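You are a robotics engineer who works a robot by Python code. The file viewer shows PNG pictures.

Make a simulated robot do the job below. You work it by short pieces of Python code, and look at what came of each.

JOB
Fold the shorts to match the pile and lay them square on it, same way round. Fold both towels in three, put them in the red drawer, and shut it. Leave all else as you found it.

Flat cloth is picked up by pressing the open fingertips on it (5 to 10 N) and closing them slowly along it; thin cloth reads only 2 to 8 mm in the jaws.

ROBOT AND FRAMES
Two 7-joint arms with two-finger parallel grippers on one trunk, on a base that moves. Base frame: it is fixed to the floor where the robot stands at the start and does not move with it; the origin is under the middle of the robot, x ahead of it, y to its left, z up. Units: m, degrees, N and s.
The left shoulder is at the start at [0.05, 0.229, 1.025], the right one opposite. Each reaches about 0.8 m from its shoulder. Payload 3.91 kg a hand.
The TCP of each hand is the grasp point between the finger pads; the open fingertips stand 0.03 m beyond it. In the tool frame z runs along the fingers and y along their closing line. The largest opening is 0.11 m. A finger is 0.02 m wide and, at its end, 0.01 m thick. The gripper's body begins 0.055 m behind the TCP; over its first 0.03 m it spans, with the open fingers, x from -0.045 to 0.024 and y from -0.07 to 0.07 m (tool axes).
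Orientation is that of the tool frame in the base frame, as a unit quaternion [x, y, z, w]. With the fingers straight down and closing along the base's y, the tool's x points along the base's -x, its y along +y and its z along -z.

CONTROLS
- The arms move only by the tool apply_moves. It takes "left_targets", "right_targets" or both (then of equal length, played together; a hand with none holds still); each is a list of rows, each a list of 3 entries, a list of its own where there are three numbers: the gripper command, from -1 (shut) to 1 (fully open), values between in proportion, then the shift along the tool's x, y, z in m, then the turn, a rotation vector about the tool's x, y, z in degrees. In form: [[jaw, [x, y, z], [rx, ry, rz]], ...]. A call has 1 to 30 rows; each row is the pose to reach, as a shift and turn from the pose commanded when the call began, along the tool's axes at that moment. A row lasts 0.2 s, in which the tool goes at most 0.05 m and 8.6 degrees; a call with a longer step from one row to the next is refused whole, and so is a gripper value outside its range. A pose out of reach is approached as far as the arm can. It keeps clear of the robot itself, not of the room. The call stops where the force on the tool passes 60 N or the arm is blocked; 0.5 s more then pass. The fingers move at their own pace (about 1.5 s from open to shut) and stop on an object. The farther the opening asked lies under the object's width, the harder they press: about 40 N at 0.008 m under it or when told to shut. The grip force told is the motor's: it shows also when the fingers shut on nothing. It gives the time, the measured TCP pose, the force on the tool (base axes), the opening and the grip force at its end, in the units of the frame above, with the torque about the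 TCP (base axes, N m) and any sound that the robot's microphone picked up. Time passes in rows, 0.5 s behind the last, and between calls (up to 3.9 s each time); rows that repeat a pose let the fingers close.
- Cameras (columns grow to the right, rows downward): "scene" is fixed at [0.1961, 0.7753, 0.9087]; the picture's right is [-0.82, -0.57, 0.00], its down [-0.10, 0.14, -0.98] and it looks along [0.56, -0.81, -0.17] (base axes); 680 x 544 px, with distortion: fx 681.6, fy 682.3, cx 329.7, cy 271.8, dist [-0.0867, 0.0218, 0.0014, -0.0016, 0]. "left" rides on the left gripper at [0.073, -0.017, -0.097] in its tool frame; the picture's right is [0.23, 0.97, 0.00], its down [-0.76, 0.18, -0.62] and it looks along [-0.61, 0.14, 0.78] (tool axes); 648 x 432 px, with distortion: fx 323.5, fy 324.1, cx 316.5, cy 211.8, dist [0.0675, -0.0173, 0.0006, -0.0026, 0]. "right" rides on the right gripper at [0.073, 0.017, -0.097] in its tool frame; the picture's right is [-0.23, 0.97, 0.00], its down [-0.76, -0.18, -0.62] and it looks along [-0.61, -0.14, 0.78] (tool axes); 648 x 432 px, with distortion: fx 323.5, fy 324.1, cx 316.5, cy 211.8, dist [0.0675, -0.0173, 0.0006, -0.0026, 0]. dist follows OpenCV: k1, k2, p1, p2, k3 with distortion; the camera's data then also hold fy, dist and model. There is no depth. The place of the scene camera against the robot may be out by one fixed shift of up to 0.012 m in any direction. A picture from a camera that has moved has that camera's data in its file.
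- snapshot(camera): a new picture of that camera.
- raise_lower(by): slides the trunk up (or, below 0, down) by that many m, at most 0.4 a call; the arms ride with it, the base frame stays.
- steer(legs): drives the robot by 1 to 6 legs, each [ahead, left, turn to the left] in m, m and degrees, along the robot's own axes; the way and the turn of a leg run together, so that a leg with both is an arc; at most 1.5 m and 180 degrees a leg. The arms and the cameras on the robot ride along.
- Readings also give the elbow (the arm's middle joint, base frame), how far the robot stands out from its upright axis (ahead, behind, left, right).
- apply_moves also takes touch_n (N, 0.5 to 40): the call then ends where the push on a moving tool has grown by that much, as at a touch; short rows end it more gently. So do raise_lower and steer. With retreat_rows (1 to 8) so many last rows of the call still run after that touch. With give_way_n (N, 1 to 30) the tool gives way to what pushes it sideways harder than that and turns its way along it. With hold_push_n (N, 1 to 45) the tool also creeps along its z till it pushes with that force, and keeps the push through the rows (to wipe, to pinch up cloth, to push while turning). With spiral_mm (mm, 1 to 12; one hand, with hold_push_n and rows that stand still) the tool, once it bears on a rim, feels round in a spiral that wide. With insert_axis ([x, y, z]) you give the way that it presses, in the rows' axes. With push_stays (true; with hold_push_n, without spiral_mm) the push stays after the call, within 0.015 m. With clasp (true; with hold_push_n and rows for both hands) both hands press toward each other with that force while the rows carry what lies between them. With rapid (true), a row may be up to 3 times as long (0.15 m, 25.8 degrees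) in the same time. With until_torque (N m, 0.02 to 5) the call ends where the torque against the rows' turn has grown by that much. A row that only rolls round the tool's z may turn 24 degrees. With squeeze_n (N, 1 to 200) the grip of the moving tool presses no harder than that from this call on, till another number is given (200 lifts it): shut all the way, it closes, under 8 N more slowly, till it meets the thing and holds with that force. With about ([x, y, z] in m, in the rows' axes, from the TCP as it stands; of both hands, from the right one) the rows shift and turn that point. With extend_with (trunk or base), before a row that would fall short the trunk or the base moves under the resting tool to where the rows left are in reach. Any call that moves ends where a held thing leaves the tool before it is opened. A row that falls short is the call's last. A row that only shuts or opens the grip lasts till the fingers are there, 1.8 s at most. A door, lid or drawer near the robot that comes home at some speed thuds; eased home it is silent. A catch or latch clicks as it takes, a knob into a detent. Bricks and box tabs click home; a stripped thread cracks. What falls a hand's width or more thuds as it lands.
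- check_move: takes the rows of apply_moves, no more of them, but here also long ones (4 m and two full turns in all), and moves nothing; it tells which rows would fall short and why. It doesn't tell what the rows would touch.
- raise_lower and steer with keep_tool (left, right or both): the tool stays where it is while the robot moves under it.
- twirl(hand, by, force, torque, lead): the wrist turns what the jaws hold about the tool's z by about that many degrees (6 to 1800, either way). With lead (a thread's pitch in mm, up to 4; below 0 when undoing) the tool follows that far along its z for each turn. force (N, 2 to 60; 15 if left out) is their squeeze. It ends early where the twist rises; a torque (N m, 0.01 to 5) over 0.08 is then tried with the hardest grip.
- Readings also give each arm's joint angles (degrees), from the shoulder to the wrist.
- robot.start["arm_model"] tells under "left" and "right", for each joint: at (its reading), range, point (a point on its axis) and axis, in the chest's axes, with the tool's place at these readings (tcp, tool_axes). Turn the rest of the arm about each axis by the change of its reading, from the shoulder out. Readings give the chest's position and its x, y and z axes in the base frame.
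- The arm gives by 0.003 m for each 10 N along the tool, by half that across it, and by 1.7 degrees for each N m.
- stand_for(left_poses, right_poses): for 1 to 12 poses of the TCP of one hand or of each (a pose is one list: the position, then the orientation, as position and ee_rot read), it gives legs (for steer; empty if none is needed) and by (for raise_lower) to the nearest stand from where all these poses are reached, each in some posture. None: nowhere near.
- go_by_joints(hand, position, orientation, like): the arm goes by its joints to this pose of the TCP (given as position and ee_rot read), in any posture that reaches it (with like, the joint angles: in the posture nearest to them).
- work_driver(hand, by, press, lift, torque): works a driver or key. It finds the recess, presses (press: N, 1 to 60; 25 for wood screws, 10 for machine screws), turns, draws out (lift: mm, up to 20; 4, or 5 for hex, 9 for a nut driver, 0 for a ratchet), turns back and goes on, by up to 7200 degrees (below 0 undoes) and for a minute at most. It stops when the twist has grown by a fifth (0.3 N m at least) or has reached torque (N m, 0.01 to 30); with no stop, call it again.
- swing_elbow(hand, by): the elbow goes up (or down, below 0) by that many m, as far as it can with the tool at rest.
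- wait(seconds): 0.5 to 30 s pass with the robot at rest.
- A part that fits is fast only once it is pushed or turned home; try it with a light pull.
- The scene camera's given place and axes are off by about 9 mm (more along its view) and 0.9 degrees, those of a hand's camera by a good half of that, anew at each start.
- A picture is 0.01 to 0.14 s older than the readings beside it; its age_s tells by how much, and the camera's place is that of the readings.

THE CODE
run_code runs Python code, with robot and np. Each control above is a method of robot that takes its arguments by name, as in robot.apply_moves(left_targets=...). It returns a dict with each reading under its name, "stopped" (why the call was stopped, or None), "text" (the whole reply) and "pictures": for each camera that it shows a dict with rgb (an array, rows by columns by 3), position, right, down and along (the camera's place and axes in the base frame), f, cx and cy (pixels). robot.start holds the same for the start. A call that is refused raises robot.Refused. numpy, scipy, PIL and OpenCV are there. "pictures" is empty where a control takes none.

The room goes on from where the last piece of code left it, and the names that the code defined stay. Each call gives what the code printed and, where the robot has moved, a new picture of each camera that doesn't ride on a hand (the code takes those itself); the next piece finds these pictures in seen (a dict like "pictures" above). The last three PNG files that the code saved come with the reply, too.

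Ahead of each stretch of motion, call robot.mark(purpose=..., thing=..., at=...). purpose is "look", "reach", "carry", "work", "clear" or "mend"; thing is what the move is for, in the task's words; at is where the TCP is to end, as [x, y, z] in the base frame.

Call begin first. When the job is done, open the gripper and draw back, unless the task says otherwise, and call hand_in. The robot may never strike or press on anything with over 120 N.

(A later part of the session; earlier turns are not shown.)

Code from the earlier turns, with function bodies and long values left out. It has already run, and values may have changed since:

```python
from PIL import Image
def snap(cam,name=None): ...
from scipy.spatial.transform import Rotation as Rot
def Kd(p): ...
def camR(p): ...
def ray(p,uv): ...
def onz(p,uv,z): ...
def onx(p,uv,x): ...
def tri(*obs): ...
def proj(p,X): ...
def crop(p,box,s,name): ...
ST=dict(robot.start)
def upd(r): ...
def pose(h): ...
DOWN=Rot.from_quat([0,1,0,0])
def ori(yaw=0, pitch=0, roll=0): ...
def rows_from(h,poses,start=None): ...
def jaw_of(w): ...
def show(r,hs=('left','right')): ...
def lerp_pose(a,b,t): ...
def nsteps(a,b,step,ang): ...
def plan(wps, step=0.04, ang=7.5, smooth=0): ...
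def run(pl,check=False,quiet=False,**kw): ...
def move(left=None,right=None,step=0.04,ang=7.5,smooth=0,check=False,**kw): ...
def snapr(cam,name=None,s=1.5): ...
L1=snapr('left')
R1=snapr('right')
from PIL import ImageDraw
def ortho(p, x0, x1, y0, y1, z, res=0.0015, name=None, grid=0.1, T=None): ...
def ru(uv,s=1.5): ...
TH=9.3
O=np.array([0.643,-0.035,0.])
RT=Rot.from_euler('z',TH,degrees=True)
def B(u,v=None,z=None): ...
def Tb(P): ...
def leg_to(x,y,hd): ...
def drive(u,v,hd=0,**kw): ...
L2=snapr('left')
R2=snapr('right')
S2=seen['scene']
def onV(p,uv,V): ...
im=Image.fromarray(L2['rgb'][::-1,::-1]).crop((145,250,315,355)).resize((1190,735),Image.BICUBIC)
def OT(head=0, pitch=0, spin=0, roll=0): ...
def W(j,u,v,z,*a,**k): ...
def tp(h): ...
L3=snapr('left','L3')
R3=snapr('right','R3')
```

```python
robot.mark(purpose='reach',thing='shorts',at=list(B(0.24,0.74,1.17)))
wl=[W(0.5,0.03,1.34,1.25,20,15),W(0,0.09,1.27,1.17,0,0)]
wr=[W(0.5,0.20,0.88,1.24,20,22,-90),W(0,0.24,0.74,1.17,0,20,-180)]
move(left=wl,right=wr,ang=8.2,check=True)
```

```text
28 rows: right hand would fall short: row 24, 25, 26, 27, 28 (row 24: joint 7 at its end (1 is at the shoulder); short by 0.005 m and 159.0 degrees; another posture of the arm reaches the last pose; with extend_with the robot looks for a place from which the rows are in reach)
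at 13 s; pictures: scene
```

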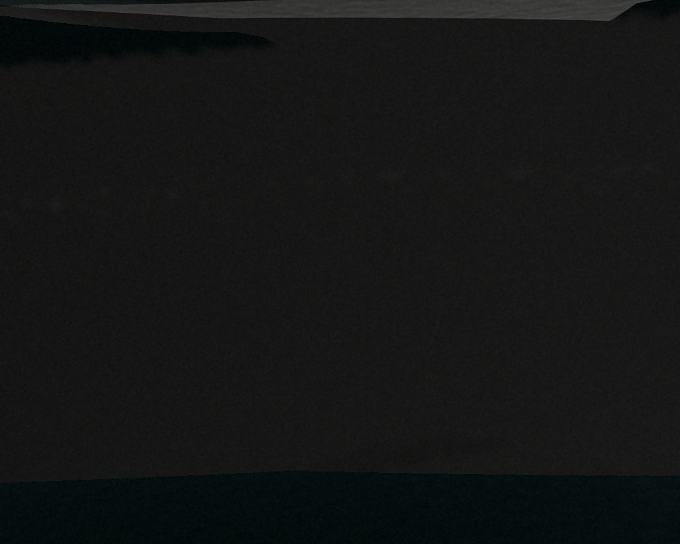

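```python
def rows_from(h,poses,start=None):
    p0,R0_=start or pose(h)
    out=[];prev=np.zeros(3)
    for j,p,Rr in poses:
        rv=(R0_.inv()*Rr).as_rotvec(degrees=True);n=np.linalg.norm(rv)
        if n>1e-6:
            alt=rv*(1-360/n)
            if np.linalg.norm(alt-prev)<np.linalg.norm(rv-prev): rv=alt
        prev=rv
        out.append([float(j),[float(a) for a in R0_.inv().apply(np.array(p)-p0)],[float(a) for a in rv]])
    return out
r=move(left=wl,right=wr,ang=8.2,check=True)
if 'every row' in r['text']:
    move(left=wl,right=wr,ang=8.2)
    L4=snapr('left','L4');R4=snapr('right','R4')
```

```text
28 rows: every row is in reach
t 19.4 stopped: None
left [0.5259 1.2327 1.1702] ypr [ 9.2 -0.  -0.2] F [-0.2, 0.2, 0.0] open 0.0543 grip 0.1 elb [0.2401, 1.3212, 1.332] q [125.9, 55.1, -113.2, 98.6, 110.7, -94.0, 29.8]
right [0.7595 0.7338 1.1706] ypr [-170.9  -20.    -0. ] F [0.4, 0.5, 0.4] open 0.0551 grip 0.1 elb [0.596, 0.4602, 1.2439] q [93.3, 51.0, -71.4, 103.2, -101.1, 100.5, 59.4]
base [0.1988, 0.8068, 19.5] chest [0.1992, 0.805, 1.2253]
  > left joints allow a turn about the tool's z of: [200.0, -150.0]
  > right joints allow a turn about the tool's z of: [110.0, -230.0]
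at 19 s; pictures: scene, L4.png, R4.png
```

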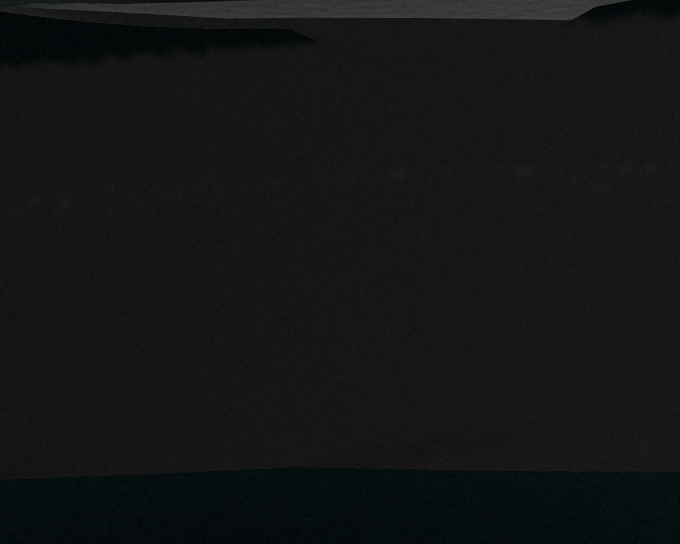

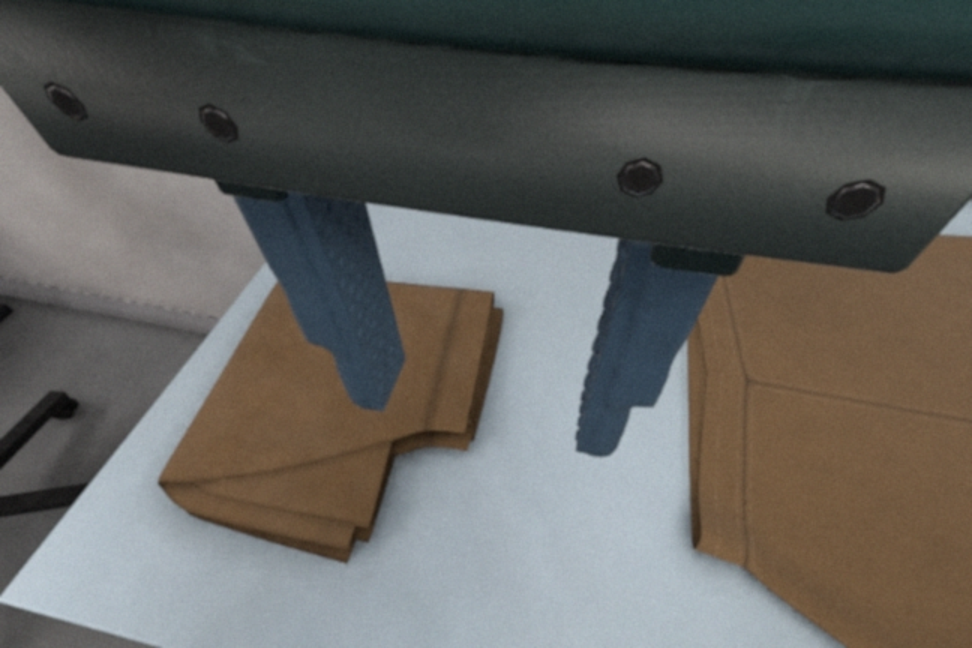

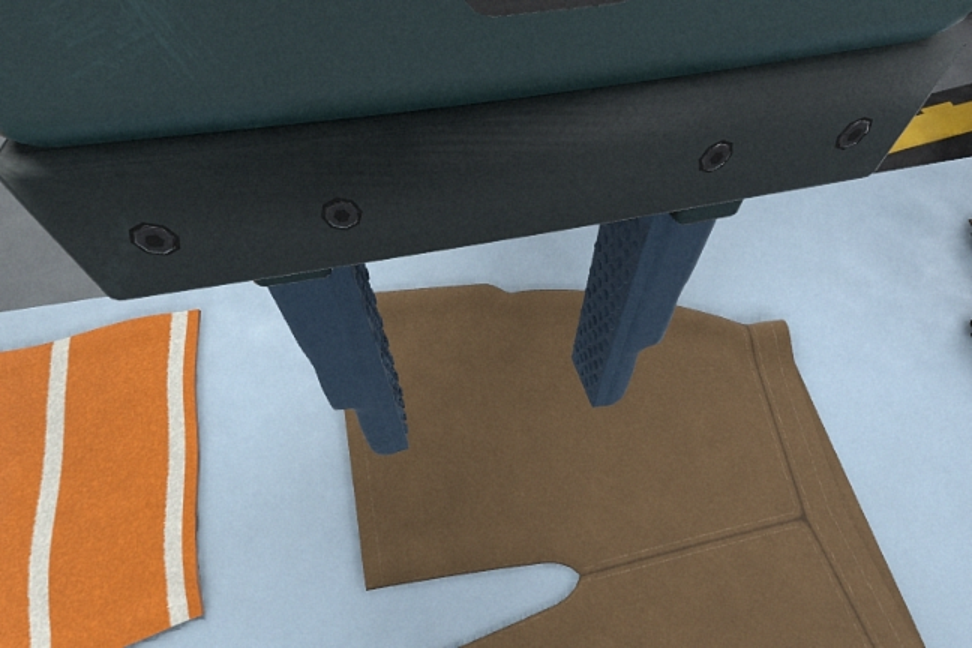

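```python
def zoom(p,box,s,name,rot=True):
    # box in the 1.5x rotated view's pixels
    a=p['rgb'][::-1,::-1] if rot else p['rgb']
    b=[int(round(v/1.5)) for v in box]
    im=Image.fromarray(a).crop(b);im=im.resize((im.width*s,im.height*s),Image.BICUBIC)
    x=np.asarray(im).astype(float);x=np.clip((x/255)**0.75*270,0,255).astype('u1');Image.fromarray(x).save(name+'.png');return b
zoom(L4,(135,255,540,585),4,'c1');zoom(L4,(630,240,972,648),4,'c2')
ortho(R4,-0.1,0.75,0.3,1.3,0.805,0.001,'oR',T=B);
```

```text
at 19 s; pictures: c1.png, c2.png, oR.png
```

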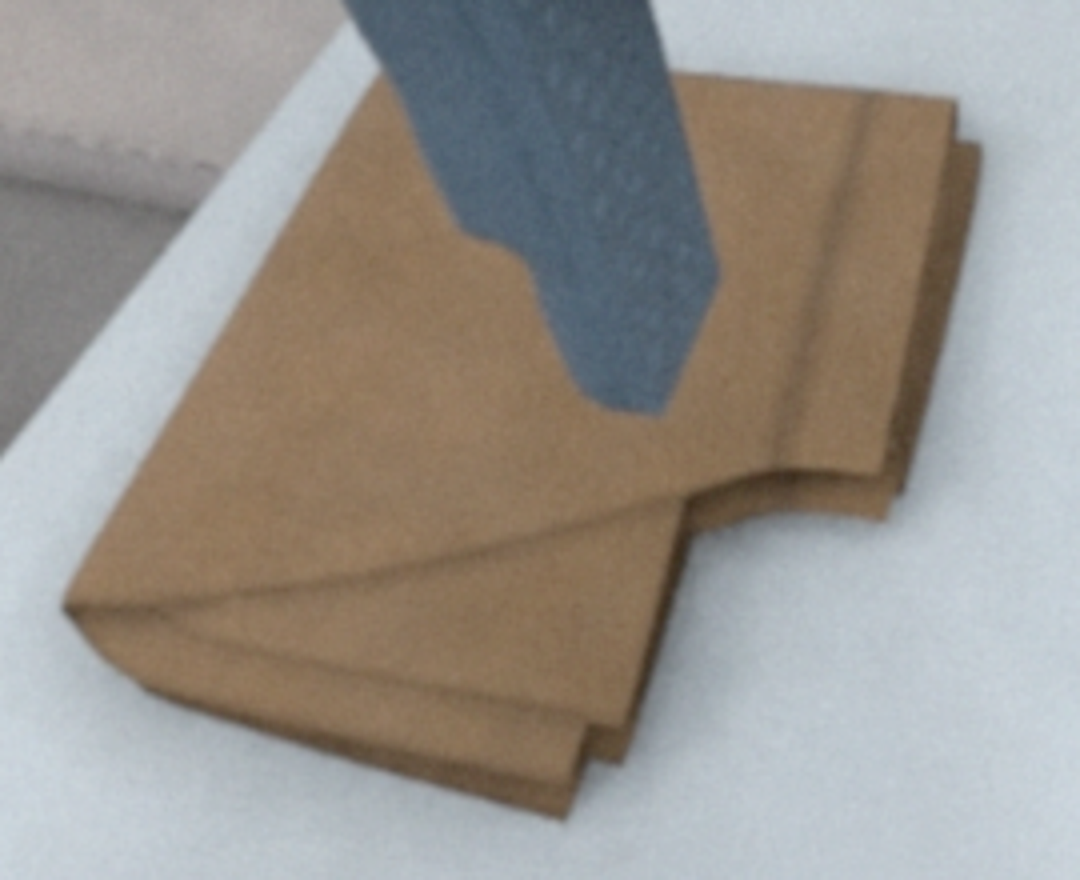

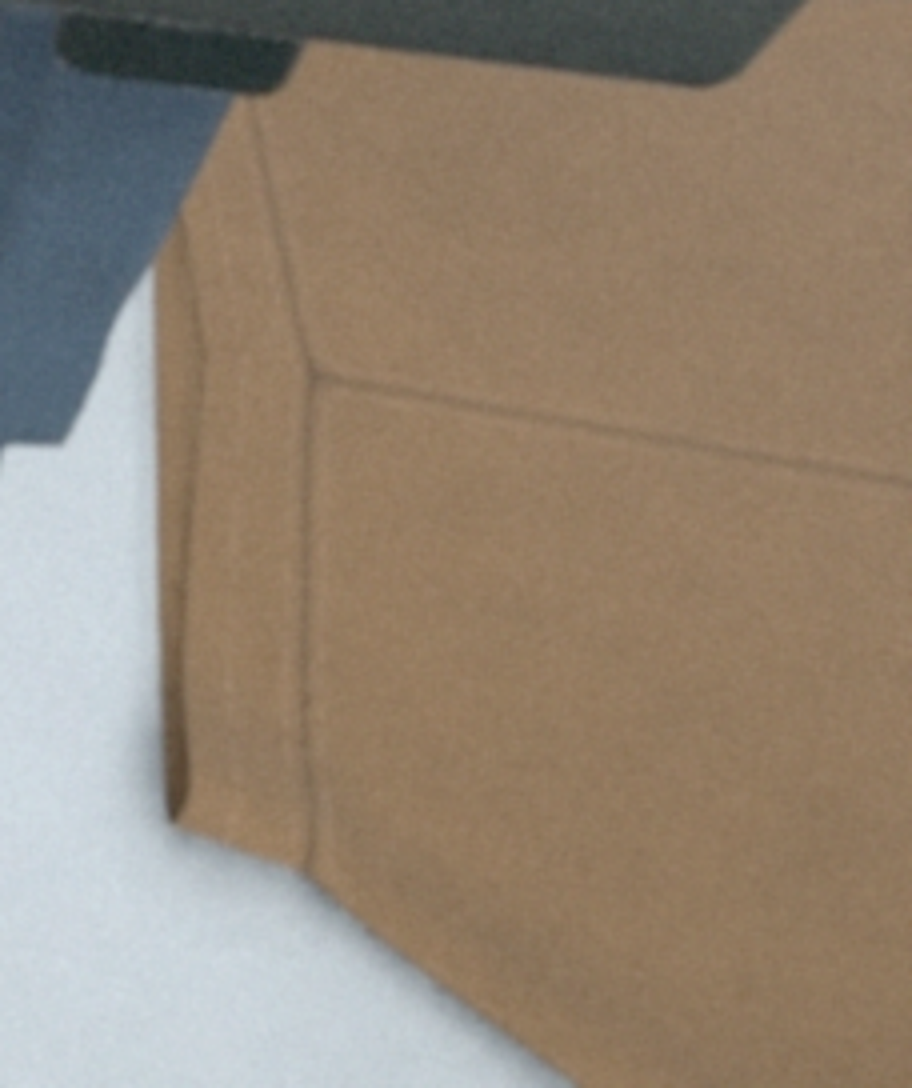

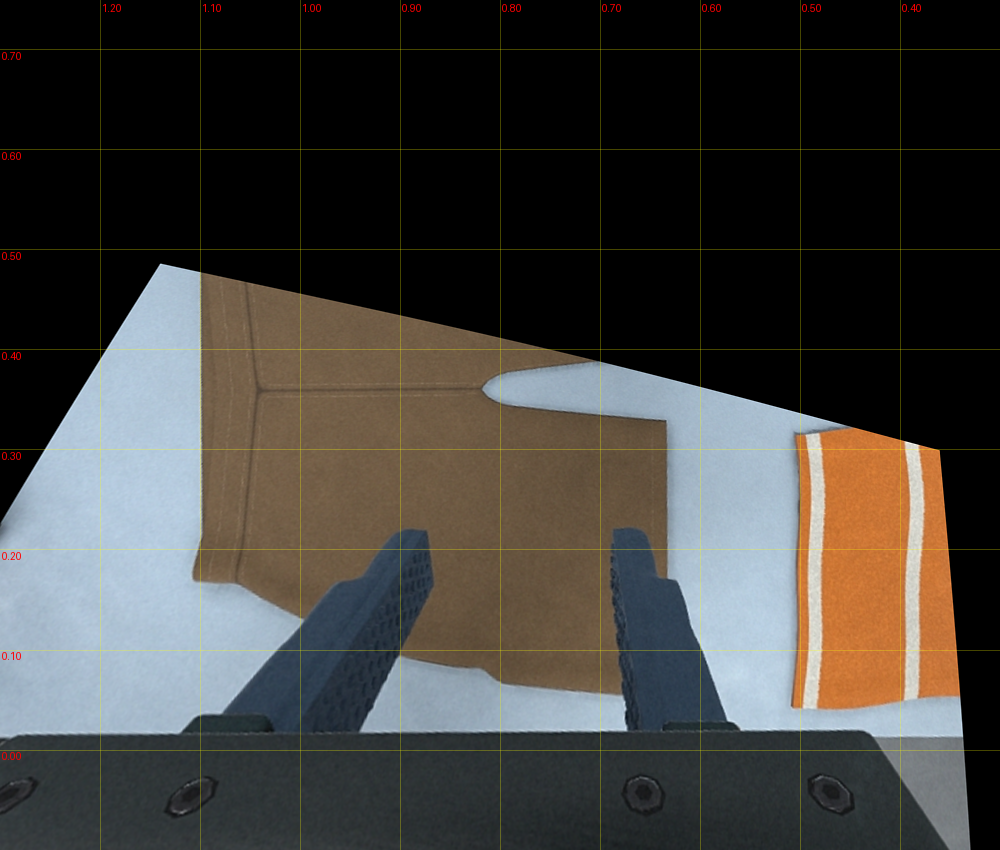

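```python
from scipy.optimize import least_squares
PICS={'L1':L1,'L2':L2,'L3':L3,'L4':L4,'R1':R1,'R2':R2,'R3':R3,'R4':R4}
OBS={'wmid':{'L2':(557,576),'L4':(749,380),'R2':(194,533),'R4':(805,517)},
'crotch':{'L1':(524,474),'R1':(166,463),'R2':(326,556),'R4':(580,574)},
'nih':{'L1':(607,540),'R1':(252,474),'R2':(442,604),'R4':(367,589)},
'fih':{'L1':(628,515),'R2':(462,554)},
'foh':{'R1':(336,364),'R2':(511,422)},
'fw':{'L1':(473,381),'L2':(604,494),'R3':(604,506)},
'nw':{'L2':(420,622),'L4':(695,547),'R4':(787,321)},
'FL':{'L1':(114,374),'L2':(154,451)},
'BL':{'L1':(388,307),'L2':(485,356),'L3':(745,489),'R2':(130,369),'R3':(386,375)},
'BR':{'R1':(609,341),'R2':(921,432)},
'pfr':{'L2':(454,448),'L4':(494,293),'R2':(72,477),'R3':(408,527)},
'pfl':{'L2':(370,392),'L3':(630,574),'R3':(258,492)},
'pnl':{'L2':(238,440),'L4':(160,483)},
'pnr':{'L2':(366,495),'L4':(466,433)},
'pfr2':{'L2':(454,462),'L4':(503,309),'R3':(415,545)},
'ofl':{'L1':(694,598),'R1':(322,479),'R2':(546,641),'R4':(203,617)}}
ONT={'wmid':0.004,'crotch':0.003,'nih':0.003,'fih':0.003,'foh':0.003,'FL':0,'BL':0,'BR':0,'ofl':0.004}
def adj(p,c,e=np.zeros(6)):
    q=dict(p);M=camR(p);M2=Rot.from_rotvec(c[:3]+e[:3]).as_matrix()@M
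    q['position']=np.array(p['position'])+M.T@(c[3:]+e[3:]);q['right'],q['down'],q['along']=M2;return q
def bundle(zt=None):
    names=list(OBS);pn=list(PICS)
    X0=[tri(*[(PICS[k],ru(v)) for k,v in OBS[n].items()])[0] for n in names]
    def un(x): return x[:6],x[6:12],x[12],x[13:13+6*len(pn)].reshape(-1,6),x[13+6*len(pn):].reshape(-1,3)
    def f(x):
        cl,cr,z,E,X=un(x);res=[]
        Q={k:adj(PICS[k],cl if k[0]=='L' else cr,E[i]) for i,k in enumerate(pn)}
        for n,Xi in zip(names,X):
            for k,v in OBS[n].items(): res+=list((proj(Q[k],Xi)[0]-ru(v))/0.8)
            if n in ONT: res.append((Xi[2]-z-ONT[n])/0.0015)
        for c in(cl,cr): res+=list(c[:3]/0.007)+list(c[3:]/0.003)
        for e in E: res+=list(e[:3]/0.003)+list(e[3:]/0.002)
        if zt: res.append((z-zt)/0.001)
        return np.array(res)
    s=least_squares(f,np.r_[np.zeros(12),0.8,np.zeros(6*len(pn)),np.ravel(X0)],loss='soft_l1')
    cl,cr,z,E,X=un(s.x);print('cost',s.cost,'z',z,'\nL',np.degrees(cl[:3]),cl[3:],'\nR',np.degrees(cr[:3]),cr[3:])
    for n,Xi in zip(names,X): print(n,Tb(Xi))
    return cl,cr,z,dict(zip(names,X)),dict(zip(pn,E))
CL,CR,ZT,PT,EE=bundle()
```

```text
cost 17.254552185003035 z 0.7958668061096963 
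L [ 0.297  -0.1724 -0.5037] [ 0.0001 -0.0008  0.0053] 
R [ 0.0221  0.3804 -0.4634] [-0.0002  0.0005 -0.005 ]
wmid [0.3675 1.0511 0.8001]
crotch [0.3659 0.8224 0.7987]
nih [0.3316 0.6352 0.7993]
fih [0.4041 0.6342 0.799 ]
foh [0.6891 0.6349 0.799 ]
fw [0.5668 1.1106 0.8031]
nw [0.1759 1.1158 0.8061]
FL [0.0151 1.6777 0.796 ]
BL [0.7742 1.6592 0.7954]
BR [ 0.7659 -0.0081  0.7956]
pfr [0.419  1.3491 0.8208]
pfl [0.3931 1.6114 0.8251]
pnl [0.1223 1.5951 0.8207]
pnr [0.2269 1.3343 0.8224]
pfr2 [0.4133 1.3367 0.7993]
ofl [0.3173 0.5027 0.7998]
at 19 s; pictures: none, as the robot has not moved
```

```python
def snapc(cam,name=None,s=1.5):
    p=snapr(cam,name,s);return adj(p,CL if cam=='left' else CR)
robot.mark(purpose='reach',thing='shorts, far hem and waist corners',at=list(B(0.65,0.668,0.90)))
r=drive(-0.115,0.88,14)
if not r['stopped']:
    r=upd(robot.raise_lower(by=-0.065));show(r)
    wl=[W(jaw_of(0.05),0.53,1.077,0.90,0,30)];wr=[W(jaw_of(0.05),0.65,0.668,0.90,0,35,-180)]
    JAW={'left':0,'right':0}
    move(left=wl,right=wr,check=True)
```

```text
t 25.3 stopped: stopped in leg 1: the robot was blocked (the scanner: something stands in the base's way); the commanded pose is now the measured one
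left [0.6389 1.252  1.1706] ypr [11.9  0.1 -0.2] F [0.0, 0.2, 0.0] open 0.0543 grip 0.0 elb [0.349, 1.327, 1.3321] q [125.9, 55.1, -113.2, 98.7, 110.7, -93.9, 29.9]
right [0.8956 0.7643 1.1696] ypr [-168.1  -20.     0.1] F [0.2, -0.3, 0.2] open 0.0551 grip 0.0 elb [0.7449, 0.4831, 1.2439] q [93.2, 51.0, -71.4, 103.3, -101.1, 100.5, 59.2]
base [0.3324, 0.8083, 22.2] chest [0.332, 0.8097, 1.2255]
  > stops so far: 1
  > stopped in leg 1: the robot was blocked (the scanner: something stands in the base's way); the commanded pose is now the measured one
base in table frame [-0.1702  0.8824  0.    ]
at 25 s; pictures: scene
```

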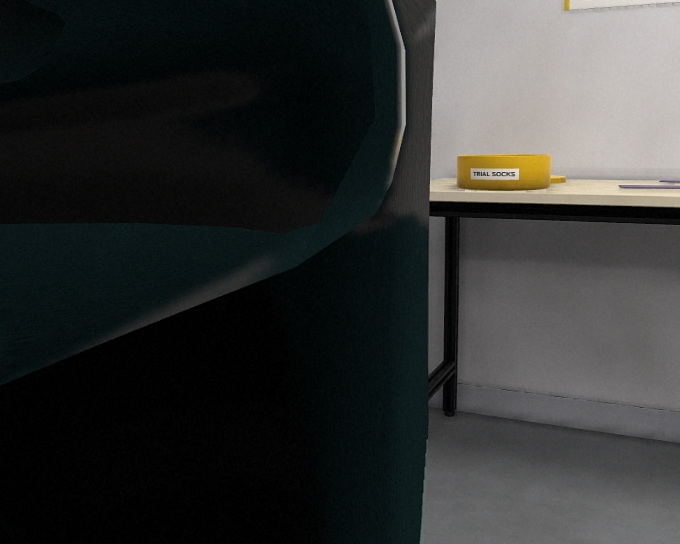

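```python
JAW={'left':0,'right':0}
r=upd(robot.raise_lower(by=-0.17));show(r)
print(Tb(r['chest position']))
def tipT(u,v,z,head,pitch,spin,roll=0,j=0):
    # pose whose lowest fingertip edge is at (u,v,z)
    Rr=OT(head,pitch,spin,roll);c=[Rr.apply([sx,0,0.03]) for sx in(-0.009,0.009)]
    lo=c[0] if c[0][2]<c[1][2]-1e-4 else c[1] if c[1][2]<c[0][2]-1e-4 else (c[0]+c[1])/2
    return (j,B(u,v,z)-lo,Rr)
for pl_,pr_ in((35,40),(38,43),(40,46)):
    move(left=[tipT(0.53,1.077,0.87,0,pl_,0),tipT(0.55,1.077,0.795,0,pl_,0)],right=[tipT(0.65,0.668,0.87,0,pr_,-180),tipT(0.672,0.668,0.795,0,pr_,-180)],check=True)
```

```text
t 27.9 stopped: None
left [0.6388 1.2521 1.0012] ypr [11.9  0.1 -0.2] F [-0.1, 0.1, 0.0] open 0.0543 grip 0.0 elb [0.349, 1.3271, 1.162] q [125.8, 55.1, -113.0, 98.6, 110.6, -94.1, 29.9]
right [0.8953 0.7643 1.0004] ypr [-168.  -20.    0.] F [0.3, 0.2, 0.2] open 0.0551 grip 0.0 elb [0.745, 0.4829, 1.0729] q [93.0, 51.0, -71.1, 103.4, -101.2, 100.6, 59.3]
base [0.3324, 0.8083, 22.2] chest [0.3323, 0.8097, 1.0559]
  > stops so far: 1
[-0.1701  0.8838  1.0559]
12 rows: right hand would fall short: row 12 (row 12: the arm is stretched; short by 0.006 m and 0.0 degrees; the last pose is in reach with the trunk moved by -0.05 m; with extend_with the robot looks for a place from which the rows are in reach)
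12 rows: every row is in reach
12 rows: every row is in reach
at 28 s; pictures: scene
```

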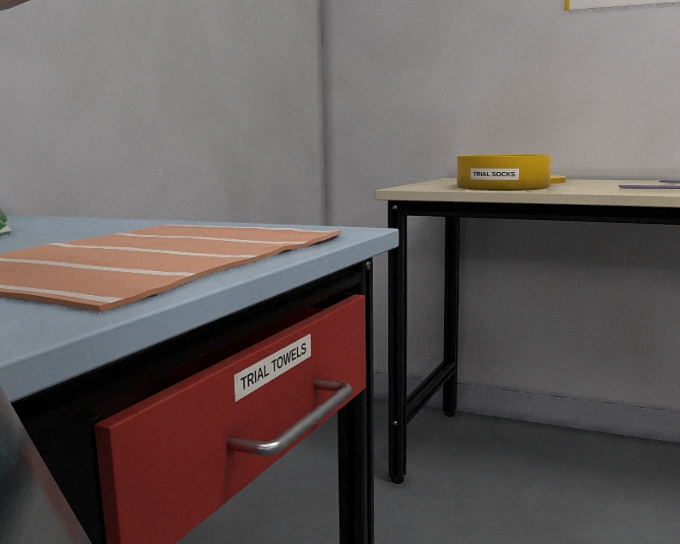

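```python
J5=jaw_of(0.05)
r=move(left=[tipT(0.545,1.077,0.85,0,36,0,j=J5)],right=[tipT(0.665,0.668,0.85,0,44,-180,j=J5)])
L5=snapc('left','L5');R5=snapc('right','R5')
def overlay(p,pts,name,s=1.5,rot=True):
    a=p['rgb'][::-1,::-1] if rot else p['rgb']
    im=Image.fromarray(a).resize((int(a.shape[1]*s),int(a.shape[0]*s)),Image.BICUBIC);dr=ImageDraw.Draw(im)
    for uv in proj(p,pts):
        x,y=((a.shape[1]-1-uv[0],a.shape[0]-1-uv[1]) if rot else uv);x=(x+0.5)*s-0.5;y=(y+0.5)*s-0.5
        dr.ellipse([x-3,y-3,x+3,y+3],outline=(255,0,0))
    im.save(name+'.png')
def tips(h,w=None):
    p,Rr=pose(h);w=ST[h+'_opening'] if w is None else w
    return [p+Rr.apply([sx,sy*w/2,0.03]) for sx in(-0.01,0.01) for sy in(-1,1)]
overlay(L5,tips('left')+[PT['fw'],B(0.55,1.052,0.8),B(0.55,1.102,0.8)],'L5');overlay(R5,tips('right')+[PT['foh'],PT['fih'],B(0.672,0.643,0.8),B(0.672,0.693,0.8)],'R5')
```

```text
t 30.8 stopped: None
left [0.9965 1.1138 0.878 ] ypr [ 9.2 35.9  0.1] F [0.1, 0.2, -0.3] open 0.0515 grip 0.1 elb [0.589, 1.1299, 1.0619] q [92.4, -1.9, -107.0, 31.8, 91.0, -49.8, 25.6]
right [1.1774 0.7283 0.877 ] ypr [-170.8  -44.     0.1] F [0.8, -0.4, 0.1] open 0.052 grip 0.0 elb [0.7719, 0.5871, 1.0161] q [80.7, 30.9, -73.6, 37.3, -120.8, 49.2, 24.4]
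base [0.3324, 0.8083, 22.2] chest [0.332, 0.8096, 1.0553]
  > left joints allow a turn about the tool's z of: [190.0, -140.0]
  > right joints allow a turn about the tool's z of: [150.0, -200.0]
  > stops so far: 1
at 31 s; pictures: scene, L5.png, R5.png
```

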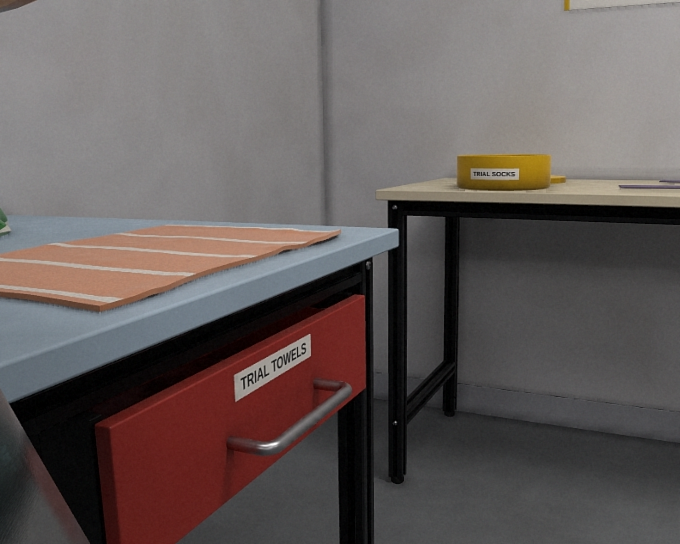

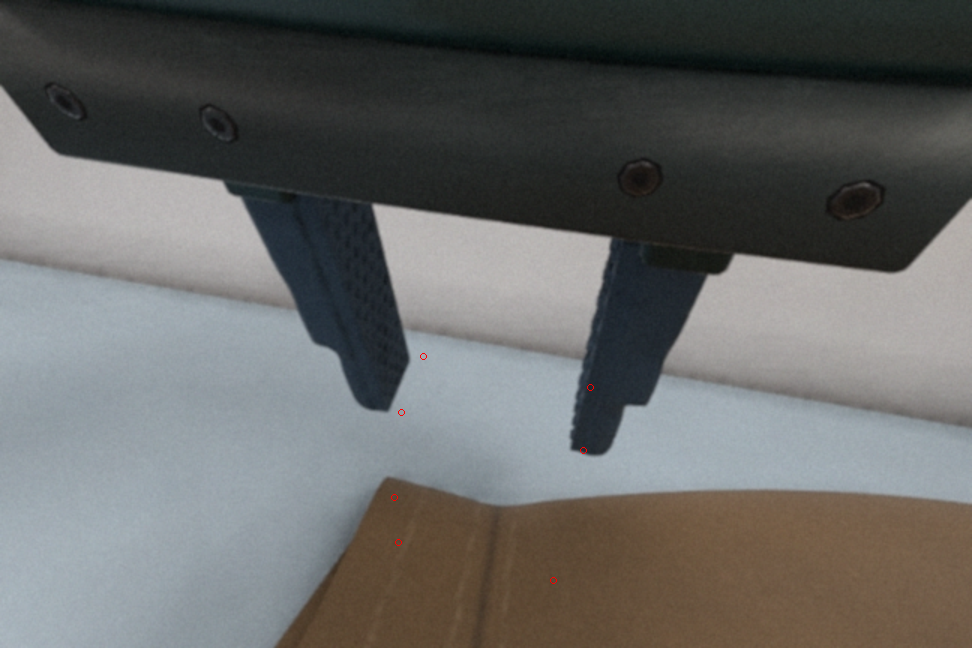

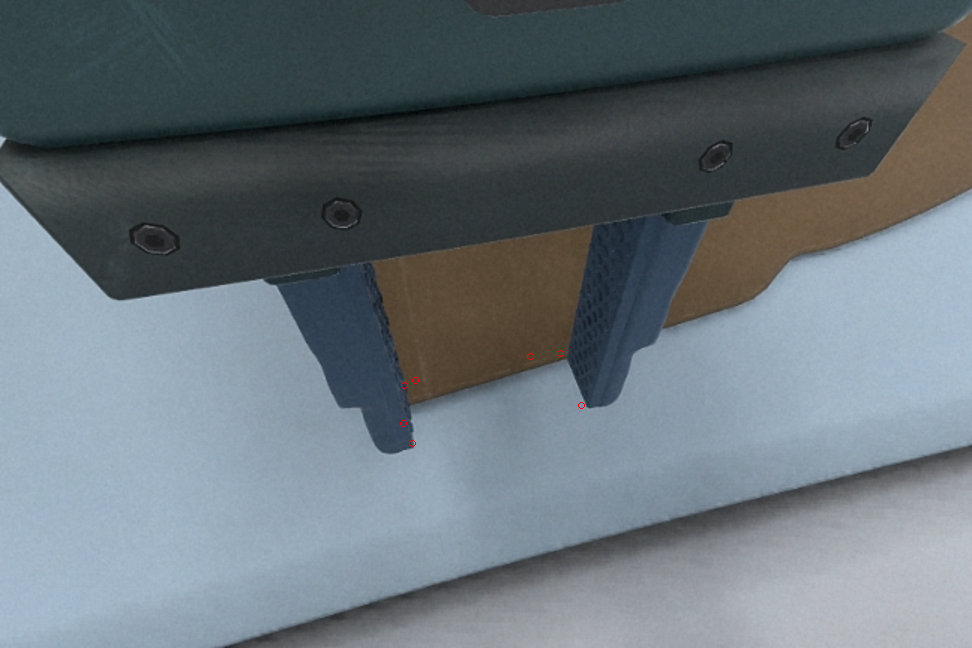

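```python
L5r=robot.snapshot(camera='left')['pictures']['left'];R5r=robot.snapshot(camera='right')['pictures']['right']
def tipobs(h,p,lst):
    P,Rr=pose(h);out=[]
    for w,uv in lst:
        c=[P+Rr.apply([sx,sy*w/2,0.03]) for sx in(-0.01,0.01) for sy in(-1,1)]
        d=np.linalg.norm(proj(p,c)-ru(uv),axis=1);out.append((p,c[int(np.argmin(d))],ru(uv)));print(h,uv,proj(p,c)[np.argmin(d)]-ru(uv))
    return out
TIPO={'L':tipobs('left',L5r,[(0.0515,(388,411)),(0.0515,(409,359)),(0.0515,(571,450)),(0.11,(296,393)),(0.11,(322,345)),(0.11,(681,472)),(0.11,(681,412))]),
'R':tipobs('right',R5r,[(0.052,(413,447)),(0.052,(589,407)),(0.052,(567,360)),(0.11,(310,472)),(0.11,(310,410)),(0.11,(676,389)),(0.11,(649,343))])}
PICS['L5']=L5r;OBS['fw']['L5']=(387,478)
def bundle(zt=None):
    names=list(OBS);pn=list(PICS)
    X0=[tri(*[(PICS[k],ru(v)) for k,v in OBS[n].items()])[0] for n in names]
    def un(x): return x[:6],x[6:12],x[12],x[13:13+6*len(pn)].reshape(-1,6),x[13+6*len(pn):].reshape(-1,3)
    def f(x):
        cl,cr,z,E,X=un(x);res=[]
        Q={k:adj(PICS[k],cl if k[0]=='L' else cr,E[i]) for i,k in enumerate(pn)}
        for n,Xi in zip(names,X):
            for k,v in OBS[n].items(): res+=list((proj(Q[k],Xi)[0]-ru(v))/0.8)
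            if n in ONT: res.append((Xi[2]-z-ONT[n])/0.0015)
        for k,c in(('L',cl),('R',cr)):
            res+=list(c[:3]/0.007)+list(c[3:]/0.003)
            for p,P,uv in TIPO[k]: res+=list((proj(adj(p,c),P)[0]-uv)/1.5)
        for e in E: res+=list(e[:3]/0.003)+list(e[3:]/0.002)
        if zt: res.append((z-zt)/0.001)
        return np.array(res)
    s=least_squares(f,np.r_[np.zeros(12),0.8,np.zeros(6*len(pn)),np.ravel(X0)],loss='soft_l1')
    cl,cr,z,E,X=un(s.x);print('cost',s.cost,'z',z,'\nL',np.degrees(cl[:3]),cl[3:],'\nR',np.degrees(cr[:3]),cr[3:])
    for n,Xi in zip(names,X): print(n,Tb(Xi))
    return cl,cr,z,dict(zip(names,X)),dict(zip(pn,E))
CL,CR,ZT,PT,EE=bundle()
L5=adj(L5r,CL);R5=adj(R5r,CR)
ortho(L5,0.48,0.64,0.98,1.16,ZT+0.006,0.00025,'oL',0.02,T=B);ortho(R5,0.58,0.74,0.58,0.76,ZT+0.003,0.00025,'oR',0.02,T=B);
```

```text
left (388, 411) [-10.0452   1.1973]
left (409, 359) [-10.3252   2.4308]
left (571, 450) [-3.9871  2.5805]
left (296, 393) [-10.1717   1.7826]
left (322, 345) [-11.6378   3.9381]
left (681, 472) [-3.692   1.2485]
left (681, 412) [-2.8401  3.9819]
right (413, 447) [0.2023 1.4109]
right (589, 407) [ 0.6108 -0.3041]
right (567, 360) [0.3722 4.1841]
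right (310, 472) [3.2931 2.2374]
right (310, 410) [2.6024 3.3765]
right (676, 389) [-2.4559  0.2909]
right (649, 343) [-1.4679  3.7601]
cost 29.958098386751544 z 0.7982887302400329 
L [ 0.3996 -0.2823 -0.5246] [-0.0041 -0.0009  0.0046] 
R [ 0.0523  0.3988 -0.4117] [ 0.0011  0.0012 -0.003 ]
wmid [0.3676 1.0492 0.8025]
crotch [0.3659 0.8216 0.8013]
nih [0.3319 0.6353 0.8017]
fih [0.4042 0.6341 0.8015]
foh [0.6886 0.6352 0.8014]
fw [0.5657 1.1095 0.808 ]
nw [0.1769 1.1136 0.8084]
FL [0.0153 1.6768 0.7984]
BL [0.7741 1.6578 0.7979]
BR [ 0.7655 -0.0061  0.798 ]
pfr [0.4191 1.3468 0.8237]
pfl [0.3937 1.6092 0.8277]
pnl [0.1223 1.5903 0.8251]
pnr [0.2271 1.3314 0.8258]
pfr2 [0.4127 1.3341 0.8034]
ofl [0.3177 0.5034 0.802 ]
at 31 s; pictures: oL.png, oR.png
```

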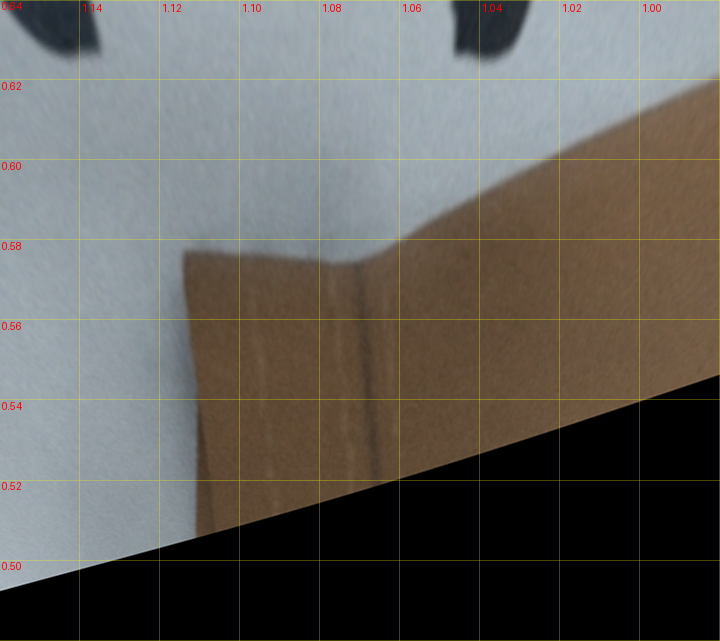

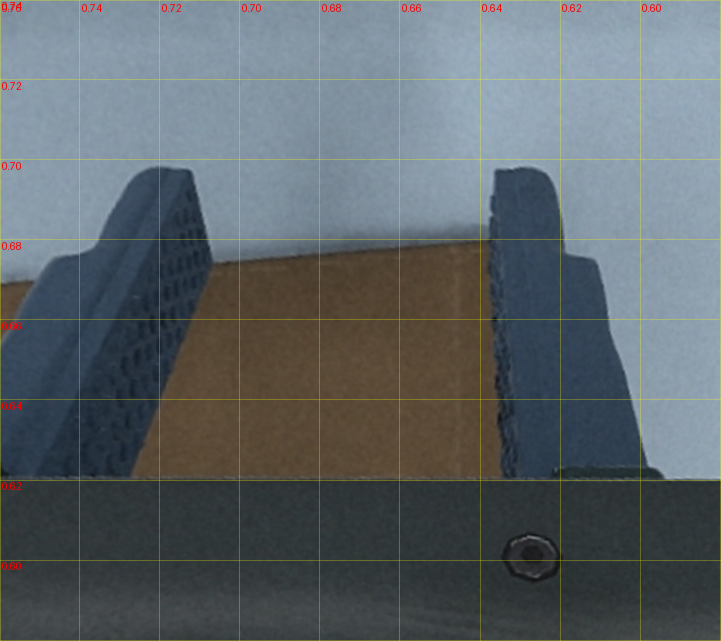

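```python
r=move(left=[tipT(0.553,1.076,0.813,0,36,0,j=J5)],right=[tipT(0.665,0.667,0.810,0,44,-180,j=J5)],step=0.015)
def downax(h): return [float(a) for a in pose(h)[1].inv().apply([0,0,-1])]
def tipz(h): return min(t[2] for t in tips(h))
def press(h,n=7,rows=6,**k):
    r=upd(robot.apply_moves(**{h+'_targets':[[JAW[h],[0,0,0],[0,0,0]]]*rows},hold_push_n=n,insert_axis=downax(h),**k));show(r,(h,));print('tcp',tp(h),'tipz',tipz(h));return r
r=press('right')
R6=snapc('right','R6')
```

```text
t 31.9 stopped: None
left [1.0041 1.1151 0.8432] ypr [ 9.2 35.9  0.1] F [0.1, 0.2, -0.1] open 0.0515 grip 0.1 elb [0.596, 1.102, 1.0339] q [86.9, -7.2, -104.9, 20.2, 91.5, -47.6, 18.9]
right [1.1769 0.7293 0.838 ] ypr [-171.   -44.1   -0.1] F [0.4, 0.1, 0.5] open 0.052 grip 0.0 elb [0.769, 0.594, 0.999] q [77.2, 29.4, -73.9, 34.4, -121.0, 44.7, 24.4]
base [0.3324, 0.8083, 22.2] chest [0.3318, 0.8098, 1.0553]
  > left joints allow a turn about the tool's z of: [190.0, -150.0]
  > right joints allow a turn about the tool's z of: [150.0, -200.0]
  > stops so far: 1
t 33.3 stopped: None
right [1.177  0.7286 0.8258] ypr [-170.3  -44.2    0.1] F [-0.6, -0.4, 5.9] open 0.0491 grip 0.5 elb [0.769, 0.597, 0.9931] q [76.1, 28.8, -73.7, 32.9, -120.5, 42.9, 23.1]
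base [0.3324, 0.8083, 22.2] chest [0.3314, 0.8097, 1.0551]
  > right joints allow a turn about the tool's z of: [160.0, -200.0]
  > stops so far: 1
tcp [0.6504 0.6673 0.8258] tipz 0.7972936222425192
at 33 s; pictures: scene, R6.png
```

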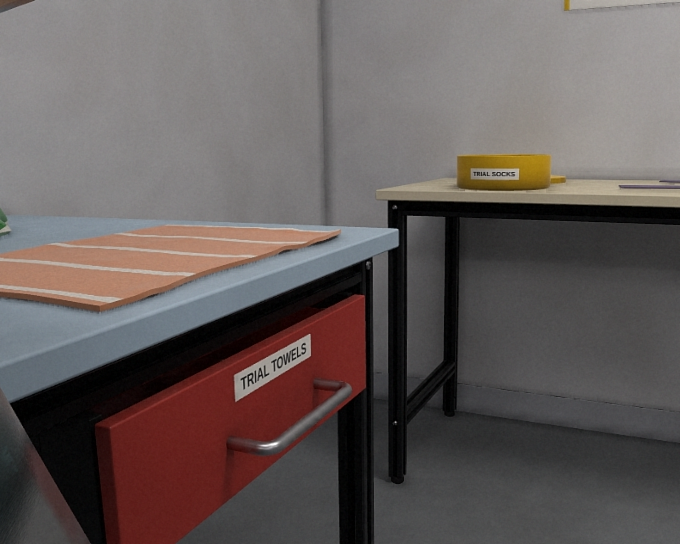

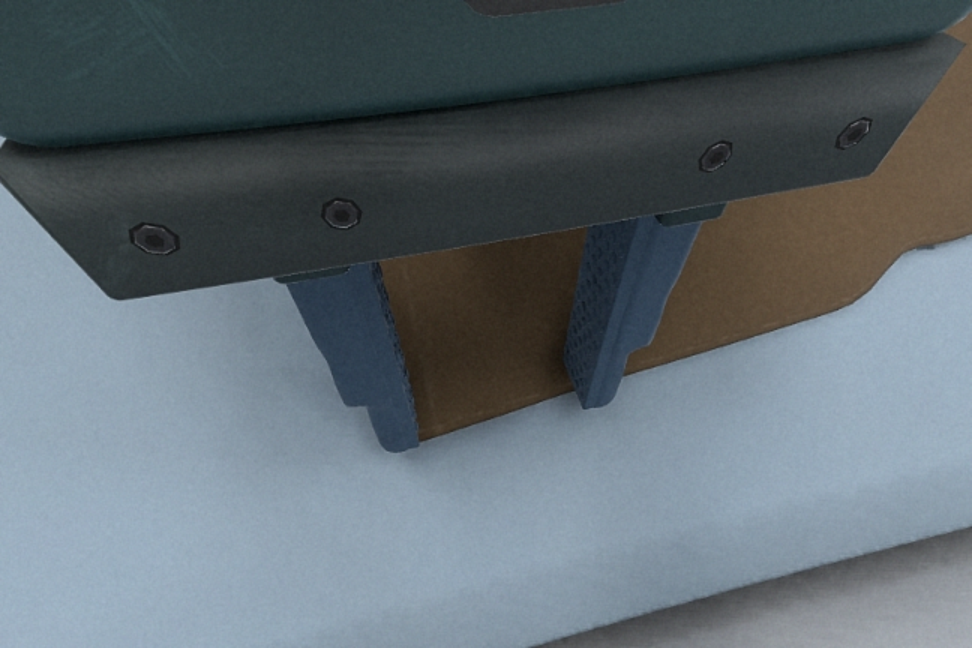

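```python
def pinch(h,n=7,pre=0,dw=0.005,**k):
    w=(JAW[h]+1)/2*0.11;ws=list(np.arange(w-dw,0.012,-dw))
    rows=[[JAW[h],[0,0,0],[0,0,0]]]*pre+[[jaw_of(x),[0,0,0],[0,0,0]] for x in ws]+[[-1,[0,0,0],[0,0,0]]]*2
    r=upd(robot.apply_moves(**{h+'_targets':rows},hold_push_n=n,insert_axis=downax(h),**k));JAW[h]=-1;show(r,(h,));print('tcp',tp(h),'tipz',tipz(h));return r
r=pinch('right',7,1)
R6=snapc('right','R6')
r=press('left',7,7)
L6=snapc('left','L6')
```

```text
t 37.3 stopped: None
right [1.1772 0.7297 0.8256] ypr [-170.6  -44.2   -0. ] F [0.1, -0.4, 6.5] open 0.0078 grip 30.9 elb [0.769, 0.598, 0.993] q [76.2, 28.6, -73.8, 32.7, -120.7, 43.0, 23.5]
base [0.3325, 0.8083, 22.2] chest [0.3315, 0.8097, 1.055]
  > right joints allow a turn about the tool's z of: [160.0, -200.0]
  > stops so far: 1
tcp [0.6508 0.6683 0.8256] tipz 0.7971257403499081
t 38.9 stopped: None
left [1.0048 1.1139 0.8354] ypr [ 9.5 36.6 -0.6] F [-1.5, -0.4, 6.3] open 0.0486 grip 0.2 elb [0.596, 1.0989, 1.0271] q [85.7, -7.7, -104.3, 18.9, 91.3, -46.2, 18.2]
base [0.3324, 0.8083, 22.2] chest [0.3309, 0.8094, 1.055]
  > left joints allow a turn about the tool's z of: [190.0, -150.0]
  > stops so far: 1
tcp [0.5427 1.0753 0.8354] tipz 0.8051442884949288
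at 39 s; pictures: scene, R6.png, L6.png
```

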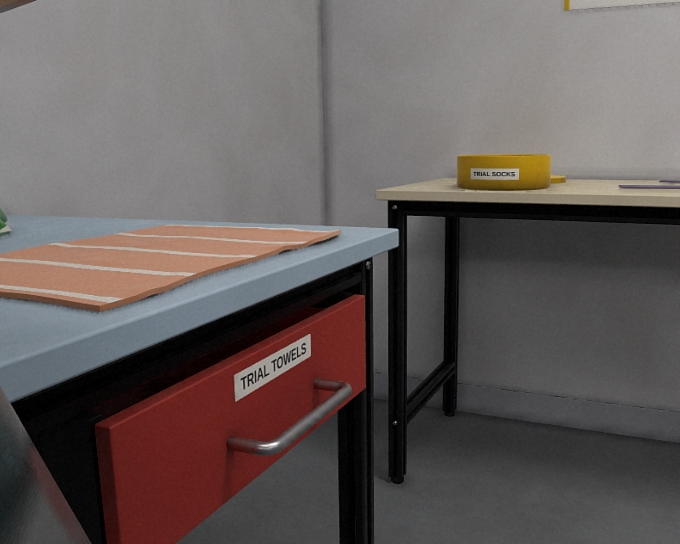

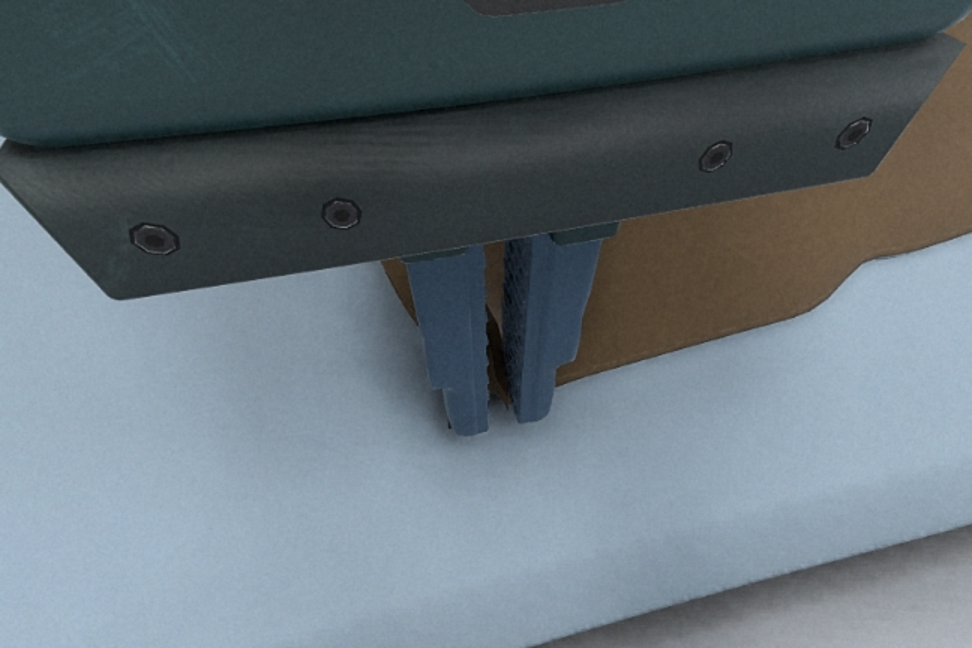

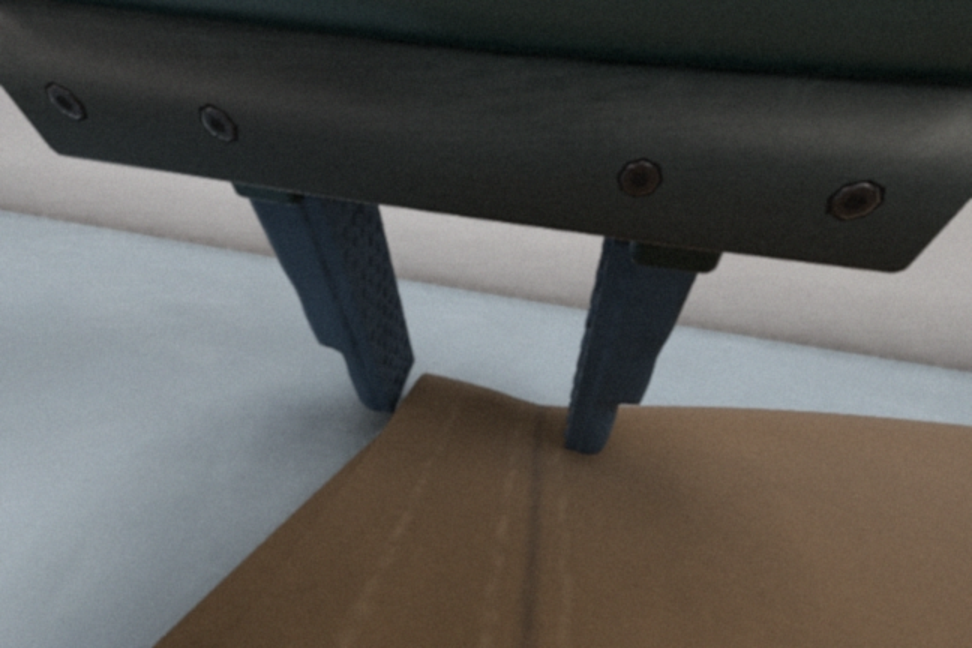

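```python
def pinch(h,n=7,pre=0,dw=0.005,shift=(0,0,0),**k):
    w=(JAW[h]+1)/2*0.11;ws=list(np.arange(w-dw,0.012,-dw))
    s=pose(h)[1].inv().apply(RT.apply(shift))
    rows=[[JAW[h],[0,0,0],[0,0,0]]]*pre+[[jaw_of(x),[float(a) for a in s*(w-x)/(w-0.007)],[0,0,0]] for x in ws]+[[-1,[float(a) for a in s],[0,0,0]]]*2
    r=upd(robot.apply_moves(**{h+'_targets':rows},hold_push_n=n,insert_axis=downax(h),**k));JAW[h]=-1;show(r,(h,));print('tcp',tp(h),'tipz',tipz(h));return r
r=pinch('left',8,1,shift=(0,-0.014,0))
L6=snapc('left','L6')
```

```text
t 41.2 stopped: None
left [1.007  1.1009 0.8351] ypr [ 9.6 36.7 -0.3] F [0.7, -0.3, 6.9] open 0.0078 grip 12.0 elb [0.598, 1.0839, 1.0252] q [85.2, -10.4, -104.0, 16.0, 90.6, -46.5, 18.5]
base [0.3324, 0.8083, 22.2] chest [0.3305, 0.8094, 1.0551]
  > left joints allow a turn about the tool's z of: [190.0, -160.0]
  > stops so far: 1
tcp [0.5428 1.0621 0.8351] tipz 0.8050551391592166
at 41 s; pictures: scene, L6.png
```

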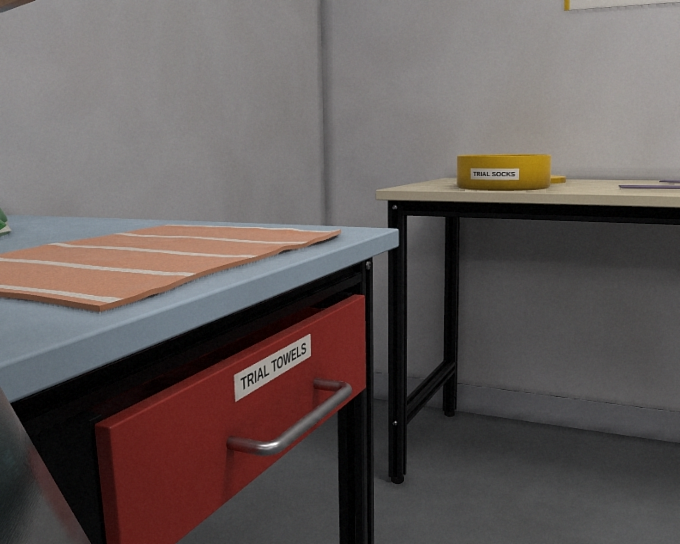

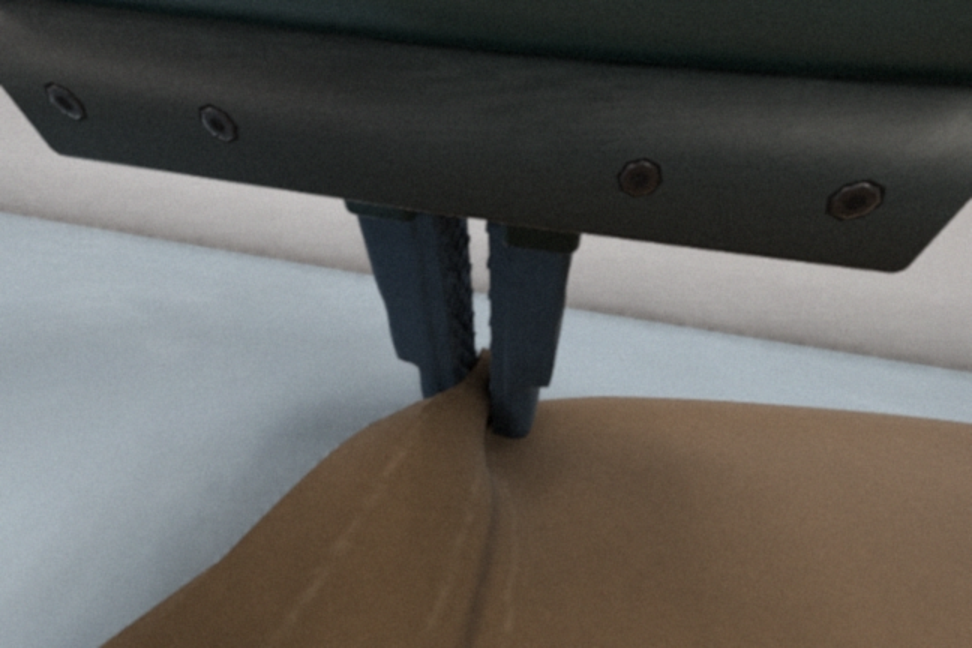

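```python
def tipP(u,v,z,head=0,pitch=0,spin=0,roll=0,j=-1,L=0.027):
    Rr=OT(head,pitch,spin,roll);return (j,B(u,v,z)-Rr.apply([0,0,L]),Rr)
def tipnow(h,L=0.027):
    p,Rr=pose(h);return Tb(p+Rr.apply([0,0,L]))
tl,tr=tipnow('left'),tipnow('right');print(tl,tr)
UC=0.3675
def foldpose(h,th):
    s=th/180;c=np.cos(np.radians(th));sn=np.sin(np.radians(th));e=min(1,th/100)
    if h=='right':
        r_=(tr[0]-UC)*(1-s)+0.296*s
        return tipP(UC+r_*c,tr[1]+(0.692-tr[1])*e,tr[2]+0.012*s+0.95*r_*sn,0,44.2*(1-s)**1.3,-180+180*s,30*e)
    r_=(tl[0]-UC)*(1-s)+0.184*s
    return tipP(UC+r_*c,tl[1]+(1.062-tl[1])*e,tl[2]+0.012*s+0.95*r_*sn,0,36.7*(1-s)**1.3,-180*s,-30*e)
ths=[2,6,11,17,23,29,35,41,47,53,59,65,71,77,83,89,94,99,103,105]
pl={h:[foldpose(h,t) for t in ths] for h in('left','right')}
r=run(pl,check=True)
if 'every row' in r['text']:
    robot.mark(purpose='work',thing='shorts: fold the far leg over the near one',at=list(foldpose('right',180)[1]))
    r=run(pl)
    L7=snapc('left','L7');R7=snapc('right','R7')
```

```text
[0.5589 1.0621 0.8135] [0.6691 0.6688 0.8062]
20 rows: every row is in reach
t 45.5 stopped: None
left [0.7806 1.0767 1.0111] ypr [-103.5   24.9   20.4] F [0.0, -0.6, -1.1] open 0.006 grip 5.7 elb [0.472, 1.2911, 1.097] q [98.3, 35.4, -80.8, 85.9, 112.8, -77.4, -69.2]
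right [0.8157 0.6806 1.1064] ypr [-56.9 -24.1  23.3] F [0.2, 0.4, 0.8] open 0.0034 grip 14.1 elb [0.669, 0.384, 1.0741] q [93.3, 73.6, -51.6, 108.1, -66.0, 96.4, -52.2]
base [0.3325, 0.8083, 22.2] chest [0.3321, 0.8096, 1.0553]
  > left joints allow a turn about the tool's z of: [100.0, -270.0]
  > right joints allow a turn about the tool's z of: [220.0, -120.0]
  > stops so far: 1
at 47 s; pictures: scene, L7.png, R7.png
```

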